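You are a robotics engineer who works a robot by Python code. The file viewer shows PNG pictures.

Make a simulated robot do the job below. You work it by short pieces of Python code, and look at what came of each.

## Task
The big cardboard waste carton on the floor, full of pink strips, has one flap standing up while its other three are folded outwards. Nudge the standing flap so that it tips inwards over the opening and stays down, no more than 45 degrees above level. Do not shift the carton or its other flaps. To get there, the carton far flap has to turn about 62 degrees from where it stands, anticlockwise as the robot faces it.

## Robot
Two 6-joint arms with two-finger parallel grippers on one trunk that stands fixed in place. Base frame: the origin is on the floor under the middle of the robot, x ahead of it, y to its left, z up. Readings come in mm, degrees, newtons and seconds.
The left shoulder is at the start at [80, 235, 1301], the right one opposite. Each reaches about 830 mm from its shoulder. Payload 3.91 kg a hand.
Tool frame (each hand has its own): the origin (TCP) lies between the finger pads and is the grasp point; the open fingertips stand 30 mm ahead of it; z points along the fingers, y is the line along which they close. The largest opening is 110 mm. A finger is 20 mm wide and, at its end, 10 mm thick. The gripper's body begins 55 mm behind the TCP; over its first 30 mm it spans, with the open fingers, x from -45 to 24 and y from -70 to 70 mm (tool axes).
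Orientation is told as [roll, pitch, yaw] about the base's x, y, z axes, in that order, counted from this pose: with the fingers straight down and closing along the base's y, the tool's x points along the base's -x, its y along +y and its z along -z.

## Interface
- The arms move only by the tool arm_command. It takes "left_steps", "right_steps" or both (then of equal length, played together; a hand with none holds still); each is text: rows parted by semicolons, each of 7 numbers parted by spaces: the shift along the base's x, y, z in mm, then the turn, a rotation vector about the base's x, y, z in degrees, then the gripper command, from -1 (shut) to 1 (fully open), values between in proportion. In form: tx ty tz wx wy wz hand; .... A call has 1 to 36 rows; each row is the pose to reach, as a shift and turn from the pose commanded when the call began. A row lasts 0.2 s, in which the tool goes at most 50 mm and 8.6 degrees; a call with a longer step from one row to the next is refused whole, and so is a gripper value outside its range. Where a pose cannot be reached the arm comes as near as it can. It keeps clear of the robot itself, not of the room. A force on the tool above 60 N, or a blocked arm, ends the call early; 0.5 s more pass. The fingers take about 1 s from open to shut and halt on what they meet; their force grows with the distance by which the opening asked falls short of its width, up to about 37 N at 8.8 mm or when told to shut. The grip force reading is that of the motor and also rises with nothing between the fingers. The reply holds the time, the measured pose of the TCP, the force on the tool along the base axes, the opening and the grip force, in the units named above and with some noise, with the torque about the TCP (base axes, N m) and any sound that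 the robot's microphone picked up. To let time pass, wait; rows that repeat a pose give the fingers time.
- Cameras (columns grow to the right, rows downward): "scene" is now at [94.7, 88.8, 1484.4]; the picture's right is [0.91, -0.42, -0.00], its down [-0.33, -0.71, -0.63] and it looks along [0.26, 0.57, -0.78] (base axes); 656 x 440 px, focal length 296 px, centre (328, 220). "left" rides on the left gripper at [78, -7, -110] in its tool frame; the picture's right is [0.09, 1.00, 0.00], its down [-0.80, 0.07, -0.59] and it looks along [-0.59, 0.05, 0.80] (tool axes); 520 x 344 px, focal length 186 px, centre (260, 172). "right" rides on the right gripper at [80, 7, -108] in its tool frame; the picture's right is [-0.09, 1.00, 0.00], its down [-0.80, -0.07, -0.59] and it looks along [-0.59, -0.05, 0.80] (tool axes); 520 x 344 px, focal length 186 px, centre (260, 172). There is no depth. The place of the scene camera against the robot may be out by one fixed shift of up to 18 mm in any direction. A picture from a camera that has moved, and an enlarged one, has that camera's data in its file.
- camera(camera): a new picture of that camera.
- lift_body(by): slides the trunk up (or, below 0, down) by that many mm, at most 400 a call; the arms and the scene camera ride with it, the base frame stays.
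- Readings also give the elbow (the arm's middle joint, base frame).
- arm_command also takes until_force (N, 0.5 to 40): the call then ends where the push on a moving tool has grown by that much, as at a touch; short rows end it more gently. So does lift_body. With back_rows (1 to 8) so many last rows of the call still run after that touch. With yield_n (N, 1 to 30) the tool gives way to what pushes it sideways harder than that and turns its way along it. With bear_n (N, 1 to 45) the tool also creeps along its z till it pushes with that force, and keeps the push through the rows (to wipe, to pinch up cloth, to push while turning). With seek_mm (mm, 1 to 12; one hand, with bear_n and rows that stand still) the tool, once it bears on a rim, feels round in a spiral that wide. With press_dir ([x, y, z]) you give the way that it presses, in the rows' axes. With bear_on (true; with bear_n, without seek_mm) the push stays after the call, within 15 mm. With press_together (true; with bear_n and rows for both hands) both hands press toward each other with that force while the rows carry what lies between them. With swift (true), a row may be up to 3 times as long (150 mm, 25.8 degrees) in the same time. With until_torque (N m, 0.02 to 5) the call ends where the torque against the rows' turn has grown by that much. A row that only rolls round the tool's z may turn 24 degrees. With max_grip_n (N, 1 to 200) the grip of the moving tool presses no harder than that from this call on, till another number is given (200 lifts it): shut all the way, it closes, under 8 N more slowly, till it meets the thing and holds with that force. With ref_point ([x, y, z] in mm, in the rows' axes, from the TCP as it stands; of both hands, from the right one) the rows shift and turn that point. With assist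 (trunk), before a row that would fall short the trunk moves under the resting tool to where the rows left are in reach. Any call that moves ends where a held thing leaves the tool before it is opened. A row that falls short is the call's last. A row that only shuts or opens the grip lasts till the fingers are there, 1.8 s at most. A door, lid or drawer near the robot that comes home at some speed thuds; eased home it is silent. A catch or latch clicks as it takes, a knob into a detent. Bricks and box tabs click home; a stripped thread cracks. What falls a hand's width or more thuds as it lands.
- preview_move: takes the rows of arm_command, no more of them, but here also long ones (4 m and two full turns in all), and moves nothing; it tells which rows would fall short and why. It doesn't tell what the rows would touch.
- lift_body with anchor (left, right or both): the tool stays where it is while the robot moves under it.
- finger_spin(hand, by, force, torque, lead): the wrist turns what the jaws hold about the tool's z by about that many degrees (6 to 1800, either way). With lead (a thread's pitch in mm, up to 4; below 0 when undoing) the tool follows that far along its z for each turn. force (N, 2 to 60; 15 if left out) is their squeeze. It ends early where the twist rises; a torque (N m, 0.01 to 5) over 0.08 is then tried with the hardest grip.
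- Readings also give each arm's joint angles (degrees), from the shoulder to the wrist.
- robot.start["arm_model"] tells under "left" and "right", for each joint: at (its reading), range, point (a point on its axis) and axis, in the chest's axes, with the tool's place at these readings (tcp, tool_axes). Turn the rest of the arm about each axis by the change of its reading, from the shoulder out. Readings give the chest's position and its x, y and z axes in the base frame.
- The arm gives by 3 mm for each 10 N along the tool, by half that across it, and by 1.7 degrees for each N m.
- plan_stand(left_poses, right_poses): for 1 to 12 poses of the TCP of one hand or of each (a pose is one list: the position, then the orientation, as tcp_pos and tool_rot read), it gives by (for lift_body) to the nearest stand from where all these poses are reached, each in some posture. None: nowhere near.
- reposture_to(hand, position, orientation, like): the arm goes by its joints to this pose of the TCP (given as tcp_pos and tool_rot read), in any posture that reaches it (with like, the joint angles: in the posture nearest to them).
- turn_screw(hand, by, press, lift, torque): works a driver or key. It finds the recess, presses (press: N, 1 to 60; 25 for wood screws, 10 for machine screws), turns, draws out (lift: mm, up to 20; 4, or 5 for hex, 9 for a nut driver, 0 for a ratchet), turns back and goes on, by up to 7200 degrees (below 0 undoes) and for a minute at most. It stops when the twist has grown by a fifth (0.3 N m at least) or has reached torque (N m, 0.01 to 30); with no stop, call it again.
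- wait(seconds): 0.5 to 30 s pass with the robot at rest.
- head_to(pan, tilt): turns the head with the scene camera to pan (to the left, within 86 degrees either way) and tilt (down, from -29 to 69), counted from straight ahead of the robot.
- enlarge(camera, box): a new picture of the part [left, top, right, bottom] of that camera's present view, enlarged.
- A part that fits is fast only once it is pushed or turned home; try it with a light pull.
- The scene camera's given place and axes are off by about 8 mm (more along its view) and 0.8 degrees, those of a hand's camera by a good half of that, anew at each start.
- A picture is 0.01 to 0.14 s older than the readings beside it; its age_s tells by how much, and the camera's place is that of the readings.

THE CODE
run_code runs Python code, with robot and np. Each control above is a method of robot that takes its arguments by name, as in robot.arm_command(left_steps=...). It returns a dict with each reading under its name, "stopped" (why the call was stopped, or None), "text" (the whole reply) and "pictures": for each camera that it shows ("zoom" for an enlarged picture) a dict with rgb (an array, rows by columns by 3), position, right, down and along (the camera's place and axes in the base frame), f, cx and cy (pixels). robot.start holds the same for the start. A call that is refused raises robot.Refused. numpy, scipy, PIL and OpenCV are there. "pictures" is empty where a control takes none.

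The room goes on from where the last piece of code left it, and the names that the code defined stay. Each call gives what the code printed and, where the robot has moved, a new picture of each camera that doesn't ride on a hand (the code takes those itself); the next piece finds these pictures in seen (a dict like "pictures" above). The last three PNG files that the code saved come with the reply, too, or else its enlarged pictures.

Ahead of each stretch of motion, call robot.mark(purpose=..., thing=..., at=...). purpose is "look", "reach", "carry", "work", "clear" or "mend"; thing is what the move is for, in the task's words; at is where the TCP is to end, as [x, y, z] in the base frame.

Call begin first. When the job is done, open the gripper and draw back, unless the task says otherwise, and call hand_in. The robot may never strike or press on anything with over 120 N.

Request:
begin()

```text
The code runs in /workdir/runs/start0.
clock: 0.0
left_tcp_pos: [342.0, 365.7, 964.6]
left_tool_rot: [-0.2, -0.2, 0.1]
left_force: [-0.1, 0.3, 0.3]
left_wrist_torque: [0.0, 0.01, 0.0]
left_opening: 110.1
left_grasp_force: 0.1
left_joint angles: [-1.2, 42.5, 0.0, 127.5, 48.5, -115.3, 26.8]
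left_elbow: [94.6, 470.6, 1044.1]
right_tcp_pos: [595.3, 65.8, 982.6]
right_tool_rot: [-0.1, 0.2, 0.0]
right_force: [-0.2, 0.1, -0.4]
right_wrist_torque: [-0.02, -0.03, 0.01]
right_opening: 110.1
right_grasp_force: 0.0
right_joint angles: [55.7, -21.6, 0.0, 51.4, -7.1, -104.8, 27.4]
right_elbow: [341.0, -69.8, 1115.6]
trunk travel left (down, up): [-796.0, 144.0]
chest position: [5.1, 2.5, 1301.7]
chest axes: [[1.0, 0.0002, -0.0036], [-0.0002, 1.0, -0.0023], [0.0036, 0.0023, 1.0]]
head pan, tilt: [65.2, 50.9]
at 0 s; pictures: scene
```

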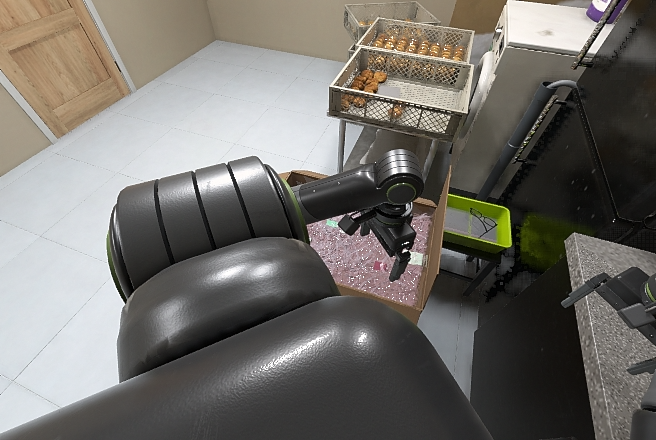

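```python
from PIL import Image
print(robot.start.keys())
print(robot.start['arm_model'])
def save(p,name,s=1):
    im=Image.fromarray(p['rgb'])
    if s!=1: im=im.resize((int(im.width*s),int(im.height*s)),Image.LANCZOS)
    im.save(name)
def info(p): return {k:(np.round(v,4).tolist() if k!='rgb' else v.shape) for k,v in p.items()}
S0=robot.start['pictures']['scene']; print(info(S0))
L0=robot.camera(camera='left')['pictures']['left']; print(info(L0)); save(L0,'l0.png',2)
R0=robot.camera(camera='right')['pictures']['right']; print(info(R0)); save(R0,'r0.png',2)
Z0=robot.enlarge(camera='scene',box=[250,130,520,340])['pictures']['zoom']; print(info(Z0)); save(Z0,'z0.png')
```

```text
dict_keys(['stopped', 'text', 'clock', 'left_tcp_pos', 'left_tool_rot', 'left_force', 'left_wrist_torque', 'left_opening', 'left_grasp_force', 'left_joint angles', 'left_elbow', 'right_tcp_pos', 'right_tool_rot', 'right_force', 'right_wrist_torque', 'right_opening', 'right_grasp_force', 'right_joint angles', 'right_elbow', 'trunk travel left (down, up)', 'chest position', 'chest axes', 'head pan, tilt', 'pictures', 'arm_model'])
{'left': {'at': [-1.2, 42.53, 0.0, 127.51, 48.47, -115.25, 26.79], 'range': [[-66.0, 170.0], [-23.0, 147.0], [0.0, 0.0], [2.0, 144.0], [-164.0, 164.0], [-115.0, 115.0], [-172.0, 172.0]], 'point': [[75.3, 162.0, 0.8], [75.0, 232.0, 1.0], [73.3, 303.2, -76.2], [89.4, 469.3, -256.7], [175.8, 442.2, -228.2], [334.1, 361.6, -142.5], [334.7, 361.7, -197.5]], 'axis': [[0.0009, -0.9683, -0.2496], [0.9998, 0.0052, -0.0166], [0.0, 0.0, 0.0], [-0.0074, -0.7354, -0.6776], [-0.8027, 0.4085, -0.4345], [-0.4514, -0.8923, -0.005], [-0.0101, -0.0005, 0.9999]], 'slides': [False, False, False, False, False, False, False], 'tcp': [336.1, 361.7, -332.5], 'tool_axes': [[-0.9999, 0.0007, -0.0101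], [0.0007, 1.0, 0.0005], [0.0101, 0.0005, -0.9999]]}, 'right': {'at': [55.69, -21.59, 0.0, 51.39, -7.12, -104.85, 27.39], 'range': [[-66.0, 170.0], [-23.0, 147.0], [0.0, 0.0], [2.0, 144.0], [-164.0, 164.0], [-115.0, 115.0], [-172.0, 172.0]], 'point': [[75.3, -168.0, 0.1], [89.6, -236.1, 7.3], [160.1, -188.2, -54.0], [335.7, -72.2, -181.0], [418.7, -26.5, -175.8], [587.7, 61.0, -123.9], [588.0, 61.2, -178.9]], 'axis': [[-0.0009, -0.9695, 0.2452], [-0.5607, -0.2025, -0.8029], [0.0, 0.0, 0.0], [0.485, -0.8662, -0.1202], [0.8569, 0.4433, 0.263], [0.4596, -0.8881, -0.0006], [0.0059, 0.0037, -1.0]], 'slides': [False, False, False, False, False, False, False], 'tcp': [588.8, 61.7, -313.9], 'tool_axes': [[-1.0, 0.0005, -0.0059], [0.0004, 1.0, 0.0037], [0.0059, 0.0037, -1.0]]}}
{'position': [94.7, 88.8, 1484.4], 'right': [0.9082, -0.4185, -0.0023], 'down': [-0.3272, -0.7067, -0.6273], 'along': [0.2609, 0.5705, -0.7787], 'f': 296.2, 'cx': 328.0, 'cy': 220.0, 'age_s': 0.03, 'rgb': (440, 656, 3)}
{'position': [265.4, 360.3, 1074.0], 'right': [-0.0869, 0.9962, -0.0046], 'down': [0.7994, 0.0725, 0.5965], 'along': [0.5945, 0.0481, -0.8026], 'f': 186.3, 'cx': 260.0, 'cy': 172.0, 'age_s': 0.028, 'rgb': (344, 520, 3)}
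{'position': [516.8, 73.2, 1090.4], 'right': [0.0892, 0.996, -0.0008], 'down': [0.8017, -0.0713, 0.5934], 'along': [0.591, -0.0536, -0.8048], 'f': 186.3, 'cx': 260.0, 'cy': 172.0, 'age_s': 0.016, 'rgb': (344, 520, 3)}
{'position': [94.7, 88.8, 1484.4], 'right': [0.9082, -0.4185, -0.0023], 'down': [-0.3272, -0.7067, -0.6273], 'along': [0.2609, 0.5705, -0.7787], 'f': 620.7, 'cx': 208.6, 'cy': 188.6, 'age_s': 0.03, 'rgb': (440, 656, 3)}
at 0 s; pictures: l0.png, r0.png, z0.png
```

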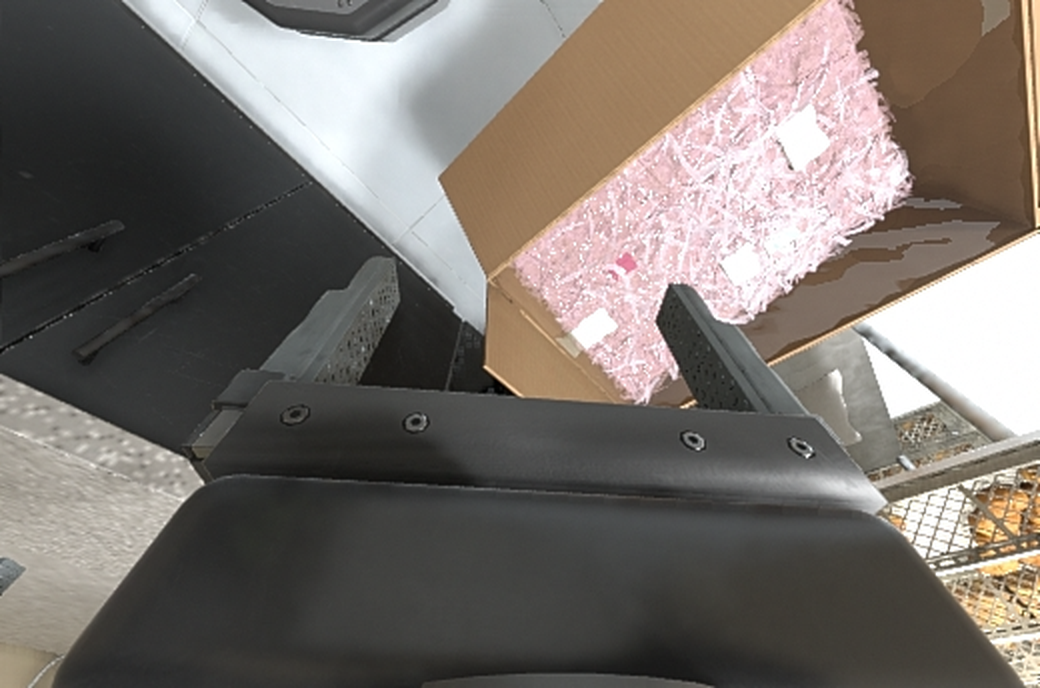

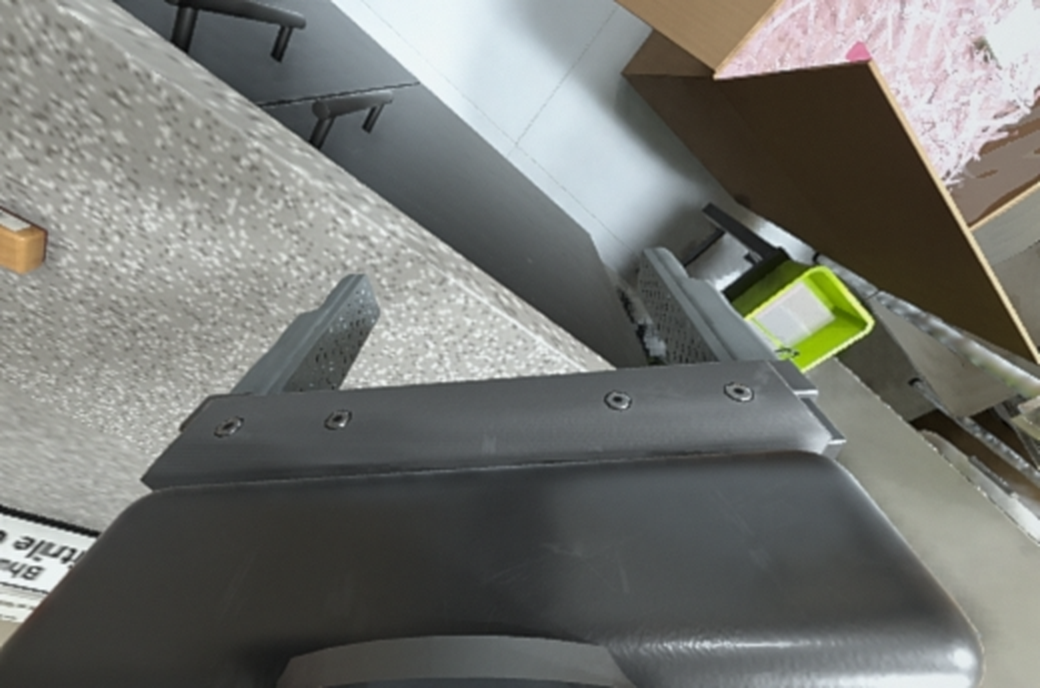

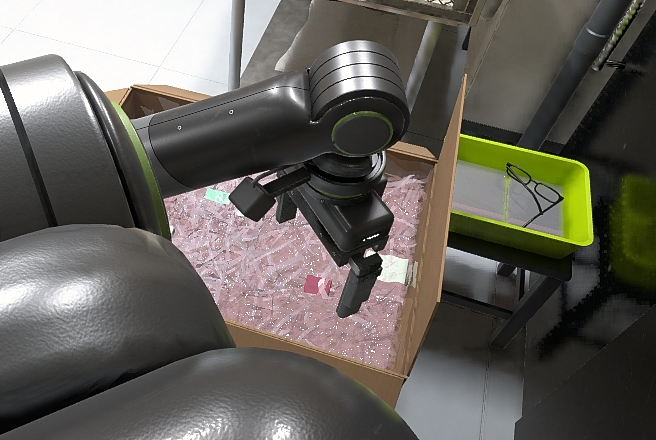

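```python
Z1=robot.enlarge(camera='scene',box=[380,150,500,340])['pictures']['zoom']; print(info(Z1)); save(Z1,'z1.png',2)
Z2=robot.enlarge(camera='left',box=[200,70,380,220])['pictures']['zoom']; print(info(Z2)); save(Z2,'z2.png',2)
Z3=robot.enlarge(camera='right',box=[290,0,520,200])['pictures']['zoom']; print(info(Z3)); save(Z3,'z3.png',2)
```

```text
{'position': [94.7, 88.8, 1484.4], 'right': [0.9082, -0.4185, -0.0023], 'down': [-0.3272, -0.7067, -0.6273], 'along': [0.2609, 0.5705, -0.7787], 'f': 686.0, 'cx': 68.6, 'cy': 162.1, 'age_s': 0.03, 'rgb': (440, 656, 3)}
{'position': [265.4, 360.3, 1074.0], 'right': [-0.0869, 0.9962, -0.0046], 'down': [0.7994, 0.0725, 0.5965], 'along': [0.5945, 0.0481, -0.8026], 'f': 427.3, 'cx': 191.2, 'cy': 233.9, 'age_s': 0.028, 'rgb': (344, 520, 3)}
{'position': [516.8, 73.2, 1090.4], 'right': [0.0892, 0.996, -0.0008], 'down': [0.8017, -0.0713, 0.5934], 'along': [0.591, -0.0536, -0.8048], 'f': 320.5, 'cx': 72.8, 'cy': 295.8, 'age_s': 0.016, 'rgb': (344, 520, 3)}
at 0 s; pictures: z1.png, z2.png, z3.png
```

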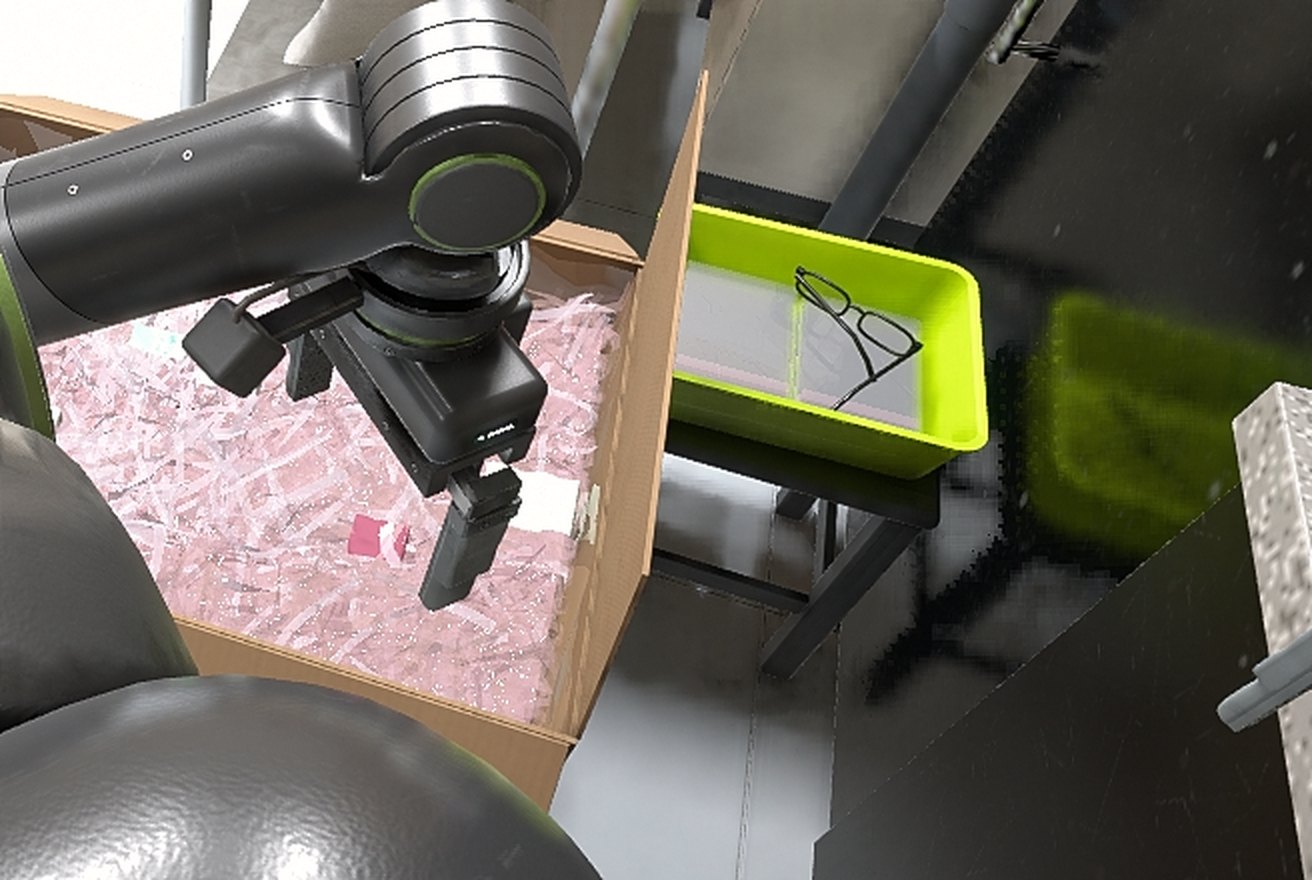

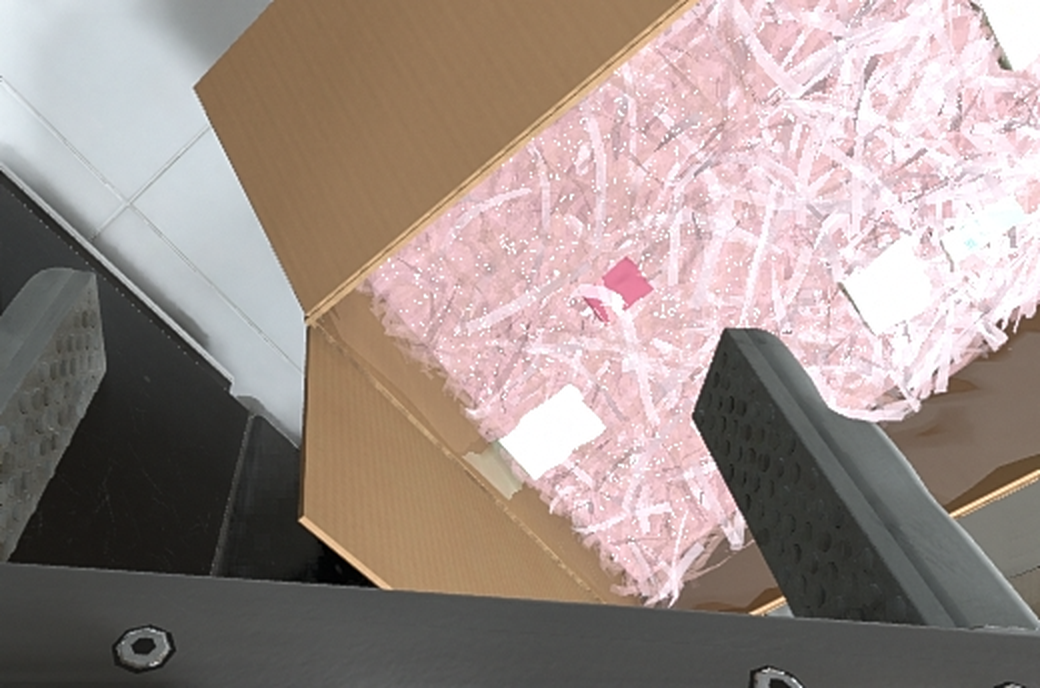

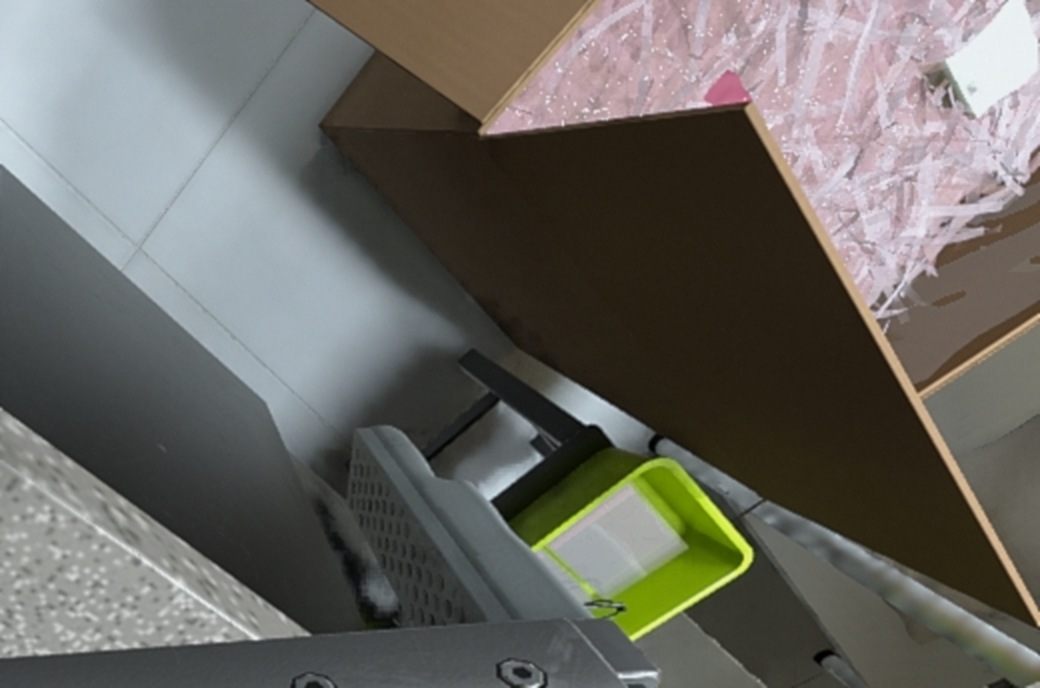

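```python
def ray(p,u,v,s=1):
    u/=s; v/=s
    d=np.array(p['along'])+np.array(p['right'])*(u-p['cx'])/p['f']+np.array(p['down'])*(v-p['cy'])/p['f']
    return np.array(p['position'],float),d/np.linalg.norm(d)
def tri(*rs):
    A=np.zeros((3,3));b=np.zeros(3)
    for o,d in rs:
        M=np.eye(3)-np.outer(d,d);A+=M;b+=M@o
    x=np.linalg.solve(A,b)
    return x,[round(float(np.linalg.norm(np.cross(x-o,d))),1) for o,d in rs]
def onz(r,z):
    o,d=r; return o+d*(z-o[2])/d[2]
def proj(p,x):
    d=np.array(x,float)-np.array(p['position']); z=d@np.array(p['along'])
    return np.array([p['cx']+p['f']*(d@np.array(p['right']))/z,p['cy']+p['f']*(d@np.array(p['down']))/z])
np.set_printoptions(precision=1,suppress=True)
A,e=tri(ray(Z1,575,742,2),ray(Z2,308,321,2),ray(Z3,482,133,2));print('A',A,e)
B,e=tri(ray(Z1,646,574,2),ray(Z2,301,521,2),ray(Z3,749,104,2));print('B',B,e)
C,e=tri(ray(Z1,707,71,2),ray(Z3,1043,632,2));print('C',C,e)
D=onz(ray(Z1,642,266,2),A[2]);print('D',D)
print('B-A',B-A,np.linalg.norm(B-A),'C-B',C-B,np.linalg.norm(C-B),'D-A',D-A,'C-D',C-D)
E,e=tri(ray(Z0,132,87),ray(L0,1036,228,2));print('E far-left corner',E,e)
print('near flap outer corner',tri(ray(Z2,195,89,2),ray(Z2,195,89.1,2)) if False else '')
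print('floor corner',onz(ray(Z3,320,126,2),0))
print('pink square',tri(ray(Z1,352,516,2),ray(Z2,628,257,2),ray(Z3,727,70,2)))
print('green bin corners',tri(ray(Z1,975,268,2),ray(Z3,640,640,2)))
```

```text
A [551.8 320.9 504.4] [7.9, 9.2, 4.4]
B [539.9 333.7 744.6] [7.4, 9.9, 5.5]
C [861.  668.9 750.8] [3.9, 3.9]
D [887.3 669.9 504.4]
B-A [-11.9  12.9 240.2] 240.83864320751564 C-B [321.  335.2   6.2] 464.16074053152516 D-A [335.4 349.1   0. ] C-D [-26.3  -1.1 246.4]
E far-left corner [ 390.6 1157.9  507.4] [3.3, 3.3]
near flap outer corner 
floor corner [545.9 310.7   0. ]
pink square (array([535.3, 588. , 386.3]), [16.6, 1.4, 17.1])
green bin corners (array([870. , 411.8, 749.1]), [22.4, 22.4])
at 0 s; pictures: none, as the robot has not moved
```

```python
from scipy.spatial.transform import Rotation as Rot
from scipy.optimize import least_squares
h=np.array([0.693,0.721,0]);h/=np.linalg.norm(h); n=np.array([-h[1],h[0],0]); up=np.array([0,0,1.])
def snz(x): d=np.array(x)-A; return np.array([d@h,d@n,x[2]])
def P(s,nn,z): p=A+s*h+nn*n; p=p.copy(); p[2]=z; return p
# counter edge
for z in (800,850,880,900,920):
    print(z,'right cam',snz(onz(ray(R0,120,0,2),z)),snz(onz(ray(R0,615,368,2),z)),'scene',snz(onz(ray(S0,573,234),z)),snz(onz(ray(S0,603,420),z)))
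for z in (400,450,500,550,600): print('near flap corner',snz(onz(ray(Z2,195,89,2),z)))
print('right tcp',snz(robot.start['right_tcp_pos']),'elbow',snz(robot.start['right_elbow']),'left tcp',snz(robot.start['left_tcp_pos']))
R_0=np.array([[-1,0,0],[0,1,0],[0,0,-1.]]).T
def rpy(Rm): return Rot.from_matrix(Rm@R_0.T).as_euler('xyz',degrees=True)
def ori(yaw,tilt): # tilt: fingers lean along +h
    return (Rot.from_rotvec(-n*np.radians(tilt))*Rot.from_euler('z',yaw,degrees=True)).as_matrix()@R_0
for s in (100,150,200):
  for yaw,tilt in ((-44,0),(0,0),(46,0),(-44,20),(0,20),(46,20),(46,30)):
    Rm=ori(yaw,tilt); ps=[]
    for tip in (P(s,-30,790),P(s,-30,700),P(s,140,650),P(s,200,540)):
        ps.append([float(v) for v in list(tip-30*Rm[:,2])+list(rpy(Rm))])
    r=robot.plan_stand(left_poses=ps); print(s,yaw,tilt,r['text'])
```

```text
800 right cam [-403.  -265.8  800. ] [  25.3 -276.7  800. ] scene [ 215.6 -326.4  800. ] [-257.3 -309.3  800. ]
850 right cam [-368.5 -245.2  850. ] [ -14.  -254.2  850. ] scene [ 164.5 -290.2  850. ] [-273.8 -274.4  850. ]
880 right cam [-347.8 -232.9  880. ] [ -37.6 -240.8  880. ] scene [ 133.8 -268.5  880. ] [-283.8 -253.4  880. ]
900 right cam [-334.1 -224.7  900. ] [ -53.3 -231.8  900. ] scene [ 113.3 -254.1  900. ] [-290.4 -239.5  900. ]
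920 right cam [-320.3 -216.4  920. ] [ -69.  -222.8  920. ] scene [  92.9 -239.6  920. ] [-297.  -225.5  920. ]
near flap corner [-148.8   26.9  400. ]
near flap corner [-150.3   42.3  450. ]
near flap corner [-151.9   57.6  500. ]
near flap corner [-153.5   73.   550. ]
near flap corner [-155.1   88.3  600. ]
right tcp [-153.8 -208.1  982.6] elbow [-427.7 -118.7 1115.6] left tcp [-113.1  182.4  964.6]
100 -44 0 by: -200.0
100 0 0 by: -200.0
100 46 0 by: -200.0
100 -44 20 by: -200.0
100 0 20 by: -200.0
100 46 20 by: -200.0
100 46 30 by: -300.0
150 -44 0 by: None
150 0 0 by: None
150 46 0 by: None
150 -44 20 by: -300.0
150 0 20 by: -300.0
150 46 20 by: -300.0
150 46 30 by: -300.0
200 -44 0 by: None
200 0 0 by: None
200 46 0 by: None
200 -44 20 by: -400.0
200 0 20 by: -400.0
200 46 20 by: -400.0
200 46 30 by: -400.0
at 0 s; pictures: scene
```

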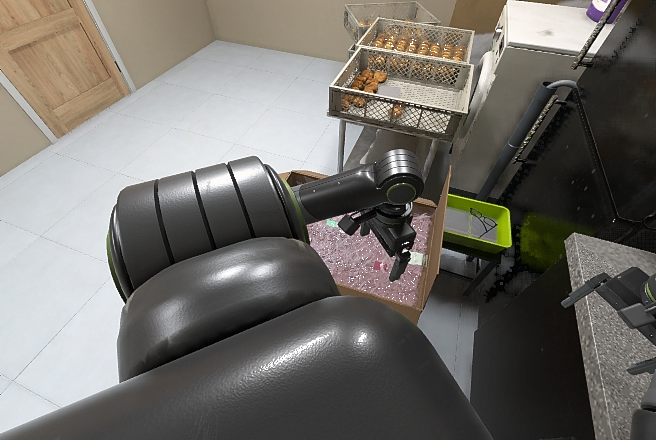

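```python
AM=robot.start['arm_model']
CH=np.array(robot.start['chest position']); CA=np.array(robot.start['chest axes']).T
def fk(side,q,dz=0):
    m=AM[side]; T=np.eye(3); t=np.zeros(3); pts=[]
    for i in range(7):
        p=np.array(m['point'][i]); a=np.array(m['axis'][i])
        pts.append(T@p+t)
        if np.linalg.norm(a)<.5: continue
        Rr=Rot.from_rotvec(a/np.linalg.norm(a)*np.radians(q[i]-m['at'][i])).as_matrix()
        t=t+T@(p-Rr@p); T=T@Rr
    c=CH+np.array([0,0,dz])
    return CA@(T@np.array(m['tcp'])+t)+c, CA@T@np.array(m['tool_axes']).T, [CA@p+c for p in pts]
idx=[0,1,3,4,5,6]
def ik(side,pos,Rm,dz=0,q0=None,lim=True):
    m=AM[side]; q0=np.array(m['at'] if q0 is None else q0,float)
    rg=np.array(m['range'])[idx]
    if not lim: rg=rg+np.array([-40,40])
    def f(x):
        q=np.zeros(7);q[idx]=x; p,Rr,_=fk(side,q,dz)
        return np.r_[p-pos,200*Rot.from_matrix(Rr@Rm.T).as_rotvec()]
    r=least_squares(f,np.clip(q0[idx],rg[:,0]+.01,rg[:,1]-.01),bounds=(rg[:,0],rg[:,1]))
    q=np.zeros(7);q[idx]=r.x
    return q,np.linalg.norm(r.fun)
pr,Rr,_=fk('right',AM['right']['at']); print(pr)
for dz in (0,-50,-100,-150,-200,-250):
    q,e=ik('right',pr,Rr,dz,lim=False); print(dz,q,round(e,1),snz(fk('right',q,dz)[2][3]))
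for dz in (0,-50,-100,-150,-200):
  for s in (60,100):
   for yaw,tilt in ((-44,20),(-44,30),(0,30)):
    Rm=ori(yaw,tilt); out=[]
    for tip in (P(s,-25,780),P(s,-25,710),P(s,150,660),P(s,200,575),P(s,210,520)):
        q,e=ik('left',tip-30*Rm[:,2],Rm,dz,q0=[40,20,0,40,0,-40,0]); out.append((round(e),round(q[3])))
    print(dz,s,yaw,tilt,out)
```

```text
[592.8  63.6 985.5]
0 [  55.7  -21.6    0.    51.4   -7.1 -104.8   27.4] 0.0 [-428.5 -118.3 1119.7]
-50 [  59.   -21.3    0.    55.8   -5.5 -112.1   28. ] 0.0 [-420.5 -123.6 1084.3]
-100 [  63.5  -20.4    0.    58.3   -2.8 -118.3   29.4] 0.0 [-411.1 -132.3 1054.9]
-150 [  68.9  -19.     0.    59.     1.1 -123.5   31.4] 0.0 [-401.6 -143.2 1031.3]
-200 [  75.1  -17.1    0.    58.     5.9 -127.6   34. ] 0.0 [-393.1 -154.8 1013.5]
-250 [  81.9  -14.8    0.    55.2   11.4 -130.5   36.6] 0.0 [-386.6 -165.3 1001.6]
0 60 -44 20 [(0, 62), (0, 42), (0, 55), (2, 7), (45, 7)]
0 60 -44 30 [(0, 66), (0, 47), (0, 59), (0, 19), (42, 7)]
0 60 0 30 [(0, 66), (0, 47), (0, 59), (0, 19), (42, 7)]
0 100 -44 20 [(0, 50), (0, 22), (0, 42), (25, 7), (67, 7)]
0 100 -44 30 [(0, 57), (0, 33), (0, 48), (18, 7), (63, 7)]
0 100 0 30 [(0, 57), (0, 33), (0, 48), (18, 7), (63, 7)]
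-50 60 -44 20 [(0, 71), (0, 57), (0, 69), (0, 46), (5, 7)]
-50 60 -44 30 [(0, 76), (0, 62), (0, 73), (0, 50), (0, 12)]
-50 60 0 30 [(0, 76), (0, 62), (0, 73), (0, 50), (0, 12)]
-50 100 -44 20 [(0, 61), (0, 45), (0, 59), (0, 30), (28, 7)]
-50 100 -44 30 [(0, 67), (0, 51), (0, 64), (0, 37), (21, 7)]
-50 100 0 30 [(0, 67), (0, 51), (0, 64), (0, 37), (21, 7)]
-100 60 -44 20 [(0, 79), (0, 68), (0, 80), (0, 63), (0, 45)]
-100 60 -44 30 [(0, 84), (0, 72), (0, 84), (0, 67), (0, 49)]
-100 60 0 30 [(0, 84), (0, 72), (0, 84), (0, 67), (0, 49)]
-100 100 -44 20 [(0, 69), (0, 57), (0, 71), (0, 52), (0, 27)]
-100 100 -44 30 [(0, 75), (0, 63), (0, 76), (0, 57), (0, 35)]
-100 100 0 30 [(0, 75), (0, 63), (0, 76), (0, 57), (0, 35)]
-150 60 -44 20 [(0, 84), (0, 76), (0, 89), (0, 76), (0, 62)]
-150 60 -44 30 [(0, 90), (0, 81), (0, 93), (0, 79), (0, 66)]
-150 60 0 30 [(0, 90), (0, 81), (0, 93), (0, 79), (0, 66)]
-150 100 -44 20 [(0, 76), (0, 67), (0, 80), (0, 66), (0, 51)]
-150 100 -44 30 [(0, 82), (0, 72), (0, 85), (0, 71), (0, 56)]
-150 100 0 30 [(0, 82), (0, 72), (0, 85), (0, 71), (0, 56)]
-200 60 -44 20 [(0, 89), (0, 82), (0, 96), (0, 86), (0, 75)]
-200 60 -44 30 [(0, 94), (0, 87), (0, 101), (0, 89), (0, 78)]
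-200 60 0 30 [(0, 94), (0, 87), (0, 101), (0, 89), (0, 78)]
-200 100 -44 20 [(0, 80), (0, 73), (0, 88), (0, 77), (0, 65)]
-200 100 -44 30 [(0, 86), (0, 79), (0, 93), (0, 81), (0, 70)]
-200 100 0 30 [(0, 86), (0, 79), (0, 93), (0, 81), (0, 70)]
at 0 s; pictures: none, as the robot has not moved
```

```python
from scipy.interpolate import CubicSpline
RT=ori(-44,30); SS=65
tip_goal=P(SS,-22,705); tcp_goal=tip_goal-30*RT[:,2]
robot.mark(purpose='reach',thing='standing flap of the carton',at=[float(v) for v in tcp_goal])
r=robot.lift_body(by=-60,anchor='right'); print(r['text'])
def Rof(r,side='left'): return Rot.from_euler('xyz',r[side+'_tool_rot'],degrees=True).as_matrix()@R_0
def rows(ps,ws,gs): return '; '.join(' '.join('%.2f'%v for v in list(p)+list(w)+[g]) for p,w,g in zip(ps,ws,gs))
p0=np.array(r['left_tcp_pos']); Rs=Rof(r); w=Rot.from_matrix(RT@Rs.T).as_rotvec(degrees=True)
c1=p0+(tcp_goal-p0)*np.array([.55,.55,.1]); c2=tcp_goal+np.array([0,0,150])-10*n
N=14; ts=np.arange(1,N+1)/N; ts=0.5*ts+0.5*(3*ts**2-2*ts**3)
ps=[(1-t)**3*p0+3*(1-t)**2*t*c1+3*(1-t)*t*t*c2+t**3*tcp_goal for t in ts]
ws=[w*min(1,t/0.85) for t in ts]; gs=[max(-1,1-2*(i+1)/6) for i in range(N)]
for p,ww in zip(ps,ws): print(snz(p+30*(Rot.from_rotvec(ww,degrees=True).as_matrix()@Rs)[:,2]))
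reach_rows=rows([p-p0 for p in ps],ws,gs)
print(np.linalg.norm(np.diff([p0]+ps,axis=0),axis=1),np.linalg.norm(np.diff([0*w]+ws,axis=0),axis=1))
print(robot.preview_move(left_steps=reach_rows)['text'])
```

```text
clock: 1.6
left_tcp_pos: [343.2, 366.3, 904.1]
left_tool_rot: [-0.3, -0.1, 0.1]
left_force: [0.2, 0.2, 0.7]
left_wrist_torque: [0.01, 0.0, -0.01]
left_opening: 110.1
left_grasp_force: 0.0
left_joint angles: [-1.2, 42.6, 0.0, 127.5, 48.6, -115.2, 26.9]
left_elbow: [92.6, 473.7, 986.5]
right_tcp_pos: [594.9, 66.0, 983.0]
right_tool_rot: [-0.1, 0.2, 0.0]
right_force: [-0.7, 0.2, 0.1]
right_wrist_torque: [0.0, 0.02, -0.01]
right_opening: 110.1
right_grasp_force: 0.0
right_joint angles: [59.8, -21.2, 0.0, 56.5, -5.1, -113.5, 28.2]
right_elbow: [348.9, -66.1, 1076.2]
trunk travel left (down, up): [-736.0, 204.0]
chest position: [4.4, 2.0, 1241.2]
chest axes: [[1.0, 0.0, -0.0036], [0.0, 1.0, -0.0023], [0.0036, 0.0023, 1.0]]
head pan, tilt: [65.2, 50.9]
[-99.7 167.7 871.9]
[-84.2 149.5 869.2]
[-66.1 128.2 865.9]
[-46.5 104.9 861.7]
[-26.4  80.9 856.2]
[ -6.7  57.4 848.7]
[ 11.5  35.6 838.7]
[ 27.7  16.5 825.7]
[ 41.1   1.1 809.3]
[ 51.6 -10.5 790. ]
[ 59.  -18.1 768.4]
[ 62.9 -21.8 745.5]
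[ 64.6 -22.7 723.6]
[ 65. -22. 705.]
[18.5 23.7 27.6 30.1 31.1 30.7 29.3 27.4 25.7 24.6 24.1 23.6 22.  18.6] [2.7 3.5 4.2 4.7 5.1 5.4 5.6 5.6 5.4 5.1 4.7 1.  0.  0. ]
left hand would fall short: row 1, 2, 3, 4, 5, 6, 7, 8 (row 1: joint 5 at its end (1 is at the shoulder); short by 10.0 mm and 2.0 degrees; another posture of the arm reaches the last pose; with assist the robot looks for a place from which the rows are in reach)
at 2 s; pictures: scene
```

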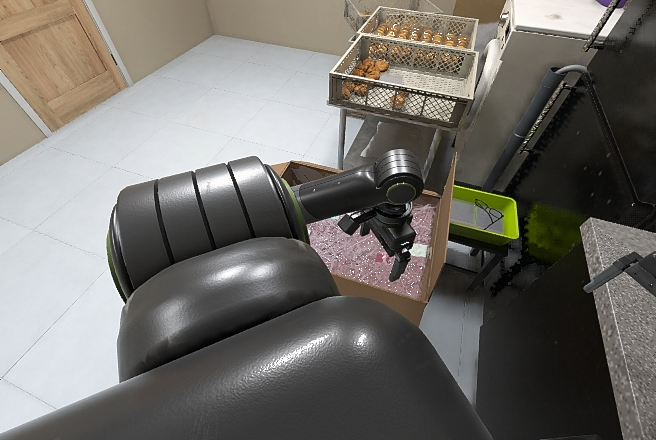

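```python
S1=seen['scene']
def chk(ps,Rs_,q0,dz=-60):
    q=q0
    for p,Rm in zip(ps,Rs_):
        q,e=ik('left',p,Rm,dz,q0=q,lim=False); print(q,round(e,1),snz(p+30*Rm[:,2]))
qs=r['left_joint angles']
N=14; ts=np.arange(1,N+1)/N; ts=0.3*ts+0.7*(3*ts**2-2*ts**3)
c1=p0+(tcp_goal-p0)*np.array([.5,.5,.22]); c2=tcp_goal+np.array([0,0,150])-10*n
ps=[(1-t)**3*p0+3*(1-t)**2*t*c1+3*(1-t)*t*t*c2+t**3*tcp_goal for t in ts]
tl=[30*np.sin(np.pi/2*min(1,(i+1)/8)) for i in range(N)]
Rl=[ori(-44*min(1,t/0.9),a) for t,a in zip(ts,tl)]
ws=[Rot.from_matrix(Rm@Rs.T).as_rotvec(degrees=True) for Rm in Rl]
chk(ps,Rl,qs)
reach_rows=rows([p-p0 for p in ps],ws,gs)
print(np.linalg.norm(np.diff([p0]+ps,axis=0),axis=1),np.linalg.norm(np.diff([0*w]+ws,axis=0),axis=1))
print(robot.preview_move(left_steps=reach_rows)['text'])
```

```text
[  -0.4   37.6    0.   127.3   37.8 -116.3   20.4] 0.0 [-101.1  172.2  870.8]
[   1.    31.9    0.   126.5   26.3 -116.3   12.1] 0.0 [-86.1 156.8 866.3]
[   2.9   26.2    0.   124.    15.2 -114.4    2.7] 0.0 [-67.8 136.7 861.3]
[   5.3   21.1    0.   120.1    5.8 -110.7   -6.2] 0.0 [-47.4 113.2 856. ]
[   8.2   17.1    0.   114.9   -1.3 -106.1  -13.6] 0.0 [-26.1  87.8 850.2]
[  11.3   14.3    0.   108.9   -6.3 -101.2  -19.6] 0.0 [ -5.1  62.1 843. ]
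[ 14.4  12.4   0.  102.2  -9.3 -96.4 -24.4] 0.0 [ 14.2  38.  833.4]
[ 17.4  11.4   0.   95.2 -10.7 -92.  -28.5] 0.0 [ 30.7  16.9 820.4]
[ 19.9  10.7   0.   88.2 -11.4 -87.6 -32. ] 0.0 [ 43.9   0.1 803.7]
[ 21.7  10.2   0.   81.5 -12.  -82.9 -35.1] 0.0 [ 53.7 -11.8 783.5]
[ 22.9   9.7   0.   75.4 -12.7 -78.1 -37.7] 0.0 [ 60.  -18.9 761.1]
[ 23.6   9.3   0.   69.9 -13.4 -73.4 -38.7] 0.0 [ 63.4 -22.1 738.6]
[ 24.    9.    0.   65.4 -14.  -69.5 -37.5] 0.0 [ 64.8 -22.6 718.7]
[ 24.2   8.8   0.   62.3 -14.5 -66.8 -36.6] 0.0 [ 65. -22. 705.]
[12.8 20.2 26.1 30.3 32.7 33.3 32.  29.7 27.1 25.4 24.4 23.  19.9 13.8] [6.2 6.1 6.1 5.9 5.7 5.3 5.  4.8 4.6 4.3 3.8 2.3 0.  0. ]
left hand would fall short: row 1, 2 (row 1: joint 5 at its end (1 is at the shoulder); short by 7.0 mm and 3.0 degrees; another posture of the arm reaches the last pose; with assist the robot looks for a place from which the rows are in reach)
at 2 s; pictures: scene
```

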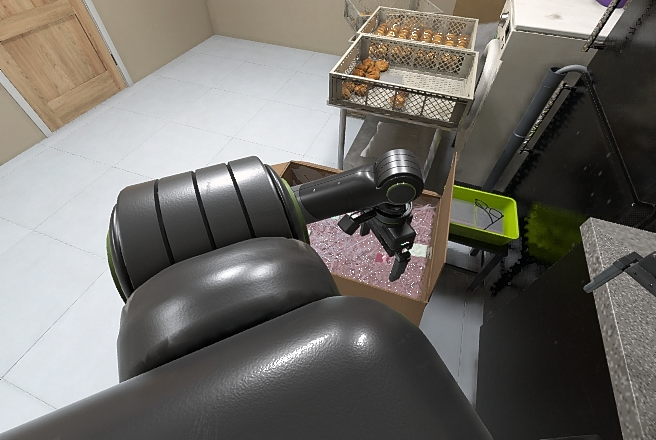

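```python
c1=p0+130*h-25*n+np.array([0,0,-60]); c2=tcp_goal+np.array([0,0,165])-18*n
ts=np.arange(1,N+1)/N; ts=0.45*ts+0.55*(3*ts**2-2*ts**3)
ps=[(1-t)**3*p0+3*(1-t)**2*t*c1+3*(1-t)*t*t*c2+t**3*tcp_goal for t in ts]
Rl=[ori(-44*min(1,t/0.9),a) for t,a in zip(ts,tl)]
ws=[Rot.from_matrix(Rm@Rs.T).as_rotvec(degrees=True) for Rm in Rl]
chk(ps,Rl,qs)
reach_rows=rows([p-p0 for p in ps],ws,gs)
print(np.linalg.norm(np.diff([p0]+ps,axis=0),axis=1),np.linalg.norm(np.diff([0*w]+ws,axis=0),axis=1))
print(robot.preview_move(left_steps=reach_rows)['text'])
```

```text
[  -1.1   39.6    0.   126.    39.2 -113.9   19.9] 0.0 [-93.6 178.1 867.5]
[  -0.6   36.5    0.   124.3   30.1 -111.7   12.5] 0.0 [-71.5 170.5 860.4]
[   0.8   32.8    0.   121.5   21.5 -108.8    4.6] 0.0 [-47.7 158.  853.7]
[   3.    28.9    0.   117.7   13.5 -105.5   -3.3] 0.0 [-24.  140.2 847.9]
[   6.    24.9    0.   113.1    6.5 -102.   -10.8] 0.0 [ -2.1 117.5 842.8]
[  9.4  21.2   0.  107.8   0.7 -98.4 -17.4] 0.0 [ 17.   91.3 837.6]
[ 13.   17.9   0.  102.   -3.8 -94.9 -23.1] 0.0 [ 32.6  63.8 830.8]
[ 16.4  15.3   0.   95.7  -6.8 -91.6 -27.8] 0.0 [ 44.5  37.4 821.2]
[ 19.3  13.3   0.   89.2  -8.8 -88.  -31.7] 0.0 [ 53.   14.3 807.7]
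[ 21.4  11.6   0.   82.9 -10.5 -84.  -34.9] 0.0 [ 58.7  -3.6 790.3]
[ 22.8  10.4   0.   76.9 -11.9 -79.5 -37.4] 0.0 [ 62.2 -15.6 769.3]
[ 23.6   9.5   0.   71.3 -13.  -74.9 -39.1] 0.0 [ 64.1 -21.7 746.3]
[ 24.    9.    0.   66.3 -13.8 -70.5 -37.8] 0.0 [ 64.8 -23.2 723.9]
[ 24.2   8.8   0.   62.3 -14.5 -66.8 -36.6] 0.0 [ 65. -22. 705.]
[17.  22.  25.7 28.6 30.9 32.2 32.1 30.5 28.  25.7 24.4 23.8 22.6 18.9] [6.4 6.2 6.1 5.9 5.5 5.1 4.8 4.5 4.4 4.1 3.8 3.  0.  0. ]
every row is in reach
at 2 s; pictures: scene
```

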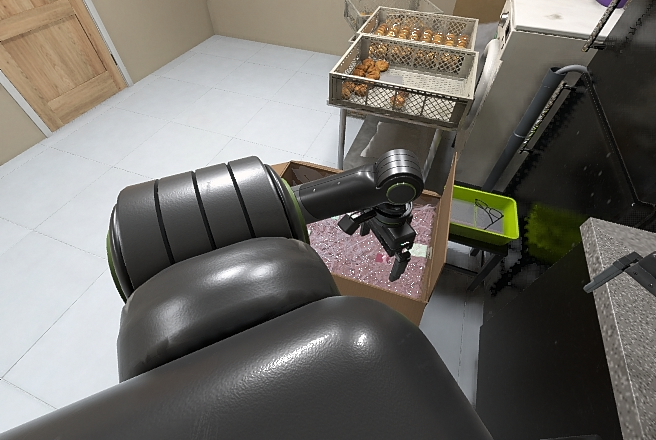

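```python
r=robot.arm_command(left_steps=reach_rows); print(r['text'])
L1=robot.camera(camera='left')['pictures']['left']; save(L1,'l1.png',2)
R1=robot.camera(camera='right')['pictures']['right']; save(R1,'r1.png',2)
print(snz(np.array(r['left_tcp_pos'])+30*Rof(r)[:,2]))
for X in (A,B,C,D): print(proj(L1,X)*2,proj(R1,X)*2)
```

```text
clock: 5.5
left_tcp_pos: [601.1, 339.9, 733.0]
left_tool_rot: [30.2, 0.0, -44.1]
left_force: [-0.2, -1.0, -0.7]
left_wrist_torque: [-0.01, 0.03, 0.03]
left_opening: 0.1
left_grasp_force: 28.1
left_joint angles: [22.9, 8.4, 0.0, 65.3, -14.9, -68.0, -37.0]
left_elbow: [239.7, 278.6, 932.8]
right_tcp_pos: [595.5, 65.6, 982.8]
right_tool_rot: [-0.1, 0.2, 0.0]
right_force: [0.2, 0.1, 0.2]
right_wrist_torque: [-0.03, -0.01, 0.0]
right_opening: 110.1
right_grasp_force: 0.0
right_joint angles: [59.8, -21.3, 0.0, 56.5, -5.2, -113.6, 28.3]
right_elbow: [348.9, -66.1, 1076.2]
left joints allow a turn about the tool's z of: [130.0, -210.0]
trunk travel left (down, up): [-736.0, 204.0]
chest position: [5.9, 1.8, 1241.8]
chest axes: [[1.0, 0.0, -0.0045], [0.0, 1.0, -0.0015], [0.0045, 0.0015, 1.0]]
head pan, tilt: [65.2, 50.9]
[ 63.  -22.4 707.1]
[295.4 148.5] [715.1  81.9]
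[383.  274.1] [871.5  69. ]
[1007.1  179.3] [1044.  371.]
[729.8 144.4] [875.9 291.5]
at 6 s; pictures: scene, l1.png, r1.png
```

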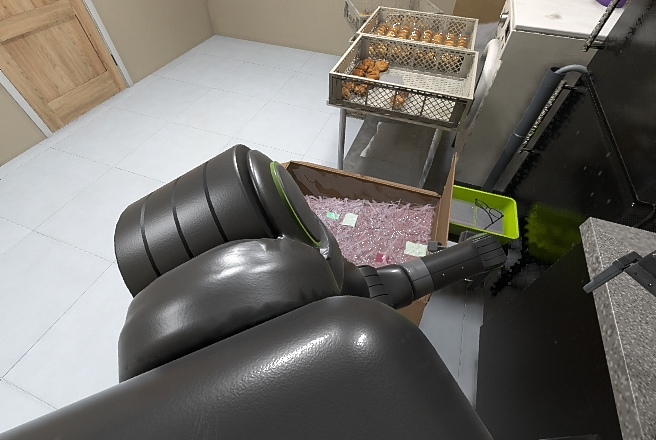

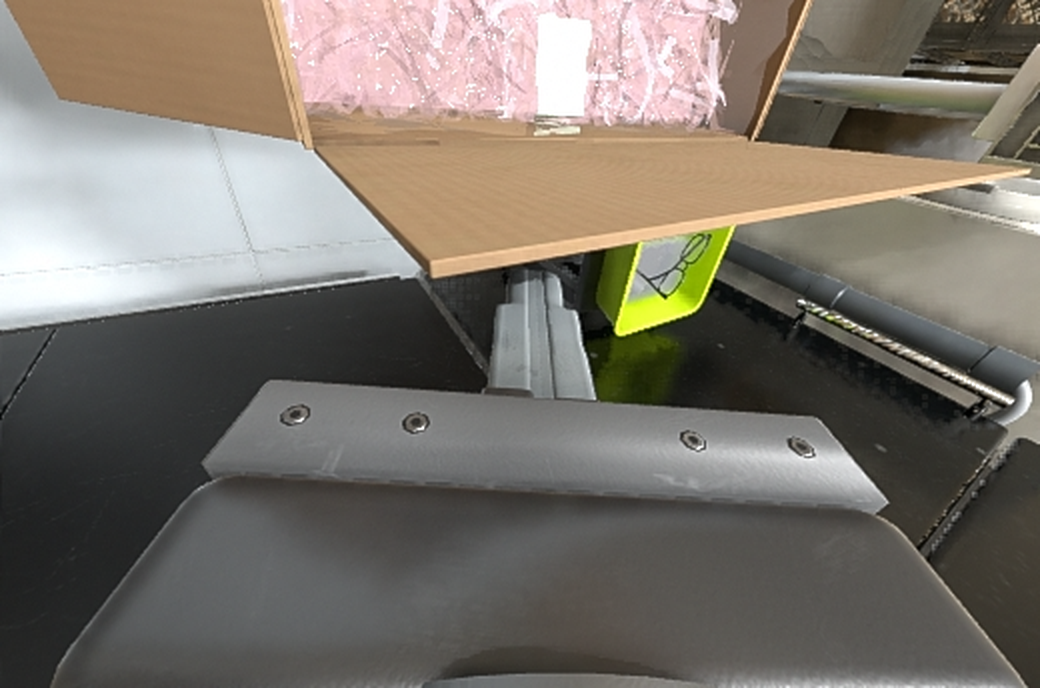

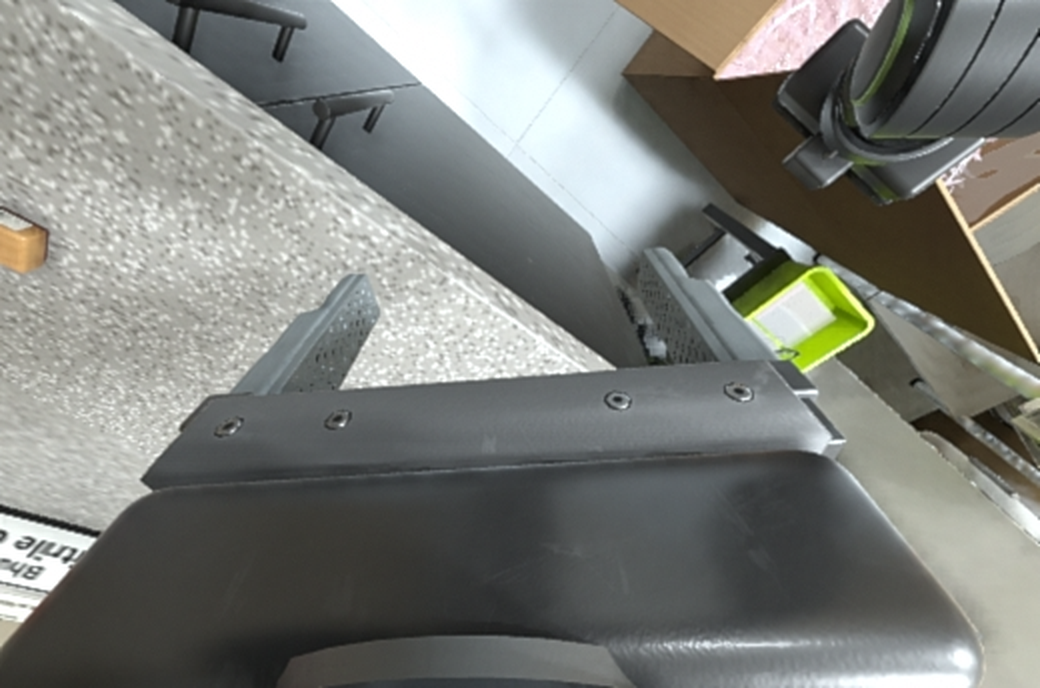

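```python
A2,e=tri(ray(L1,314,150,2),ray(Z2,311,324,2),ray(Z3,484,135,2));print('A',snz(A2),e)
B2,e=tri(ray(L1,433,268,2),ray(L1,433,268,2),ray(L1,433,268,2),ray(Z2,301,521,2),ray(Z3,749,104,2));print('B',snz(B2),e)
C2,e=tri(ray(L1,1028,173,2),ray(Z1,707,71,2),ray(Z3,1043,632,2));print('C',snz(C2),e)
D2,e=tri(ray(L1,752,142,2),ray(Z1,642,266,2));print('D',snz(D2),e)
print([snz(tri(ray(L1,*a,2),ray(Z2,*b,2))[0]) for a,b in (((314,150),(311,324)),((433,268),(301,521)))])
p0=np.array(r['left_tcp_pos']); Rs=Rof(r); tip0=p0+30*Rs[:,2]
def tip_at(ang,rad=200,s=72):
    a=np.radians(ang)   # leading fingertip edge on the flap's outer face
    return P(s,rad*np.cos(a)-2*np.sin(a)-9,504+rad*np.sin(a)+2*np.cos(a)+4)
angs=[88,84,79,73,67,61,55,49,43,37,32,27,24]
pp=[tip_at(a)-tip0 for a in angs]
print(np.linalg.norm(np.diff([0*tip0]+pp,axis=0),axis=1))
print(robot.preview_move(left_steps=rows(pp,[np.zeros(3)]*len(pp),[-1]*len(pp)))['text'])
pp2=pp+[tip_at(a)-tip0 for a in (18,12,6,0)]
print(robot.preview_move(left_steps=rows(pp2,[np.zeros(3)]*len(pp2),[-1]*len(pp2)))['text'])
```

```text
A [  7.6   1.5 505.2] [4.2, 4.6, 8.5]
B [  8.8  19.2 745.5] [3.4, 3.4, 3.4, 2.0, 12.1]
C [458.8  20.3 756.4] [5.3, 3.9, 5.8]
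D [419.6  12.5 569.5] [1.2, 1.2]
[array([ 12. ,  -0.2, 504.6]), array([ 14.7,  14.4, 738.6])]
[20.5 14.  17.4 20.9 20.9 20.9 20.9 20.9 20.9 20.9 17.4 17.4 10.5]
every row is in reach
left hand would fall short: row 17 (row 17: the arm is stretched; short by 6.0 mm and 0.0 degrees; the last pose is in reach with the trunk moved by -100.0 mm; with assist the robot looks for a place from which the rows are in reach)
at 6 s; pictures: scene
```

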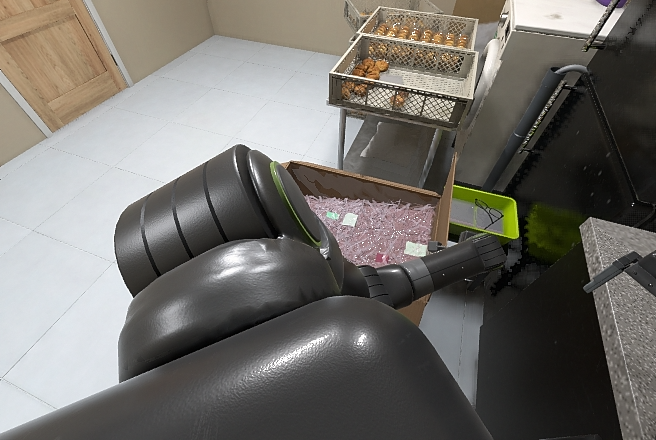

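```python
robot.mark(purpose='work',thing='standing flap of the carton',at=[float(v) for v in tip_at(24)-30*RT[:,2]])
angs=[90,87,84,80,75,70]
pp=[tip_at(a)-tip0 for a in angs]
r=robot.arm_command(left_steps=rows(pp,[np.zeros(3)]*len(pp),[-1]*len(pp))); print(r['text'])
L2=robot.camera(camera='left')['pictures']['left']; save(L2,'l2.png',2)
R2=robot.camera(camera='right')['pictures']['right']; save(R2,'r2.png',2)
print(snz(np.array(r['left_tcp_pos'])+30*Rof(r)[:,2]))
```

```text
clock: 7.1
left_tcp_pos: [550.4, 403.1, 721.8]
left_tool_rot: [30.3, -0.1, -44.2]
left_force: [0.9, -0.4, -1.0]
left_wrist_torque: [-0.03, -0.04, -0.05]
left_opening: 0.1
left_grasp_force: 28.2
left_joint angles: [14.5, 15.2, 0.0, 73.0, -7.5, -66.7, -39.8]
left_elbow: [191.2, 323.2, 920.2]
right_tcp_pos: [595.4, 65.9, 982.8]
right_tool_rot: [-0.1, 0.2, 0.0]
right_force: [0.1, -0.4, 0.4]
right_wrist_torque: [0.01, 0.01, 0.01]
right_opening: 110.1
right_grasp_force: 0.0
right_joint angles: [59.8, -21.3, 0.0, 56.5, -5.2, -113.5, 28.2]
right_elbow: [348.9, -66.1, 1076.2]
left joints allow a turn about the tool's z of: [130.0, -210.0]
trunk travel left (down, up): [-736.0, 204.0]
chest position: [5.6, 2.3, 1241.8]
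chest axes: [[1.0, -0.0001, -0.0043], [0.0001, 1.0, -0.002], [0.0043, 0.002, 1.0]]
head pan, tilt: [65.2, 50.9]
[ 73.4  57.9 695.9]
at 7 s; pictures: scene, l2.png, r2.png
```

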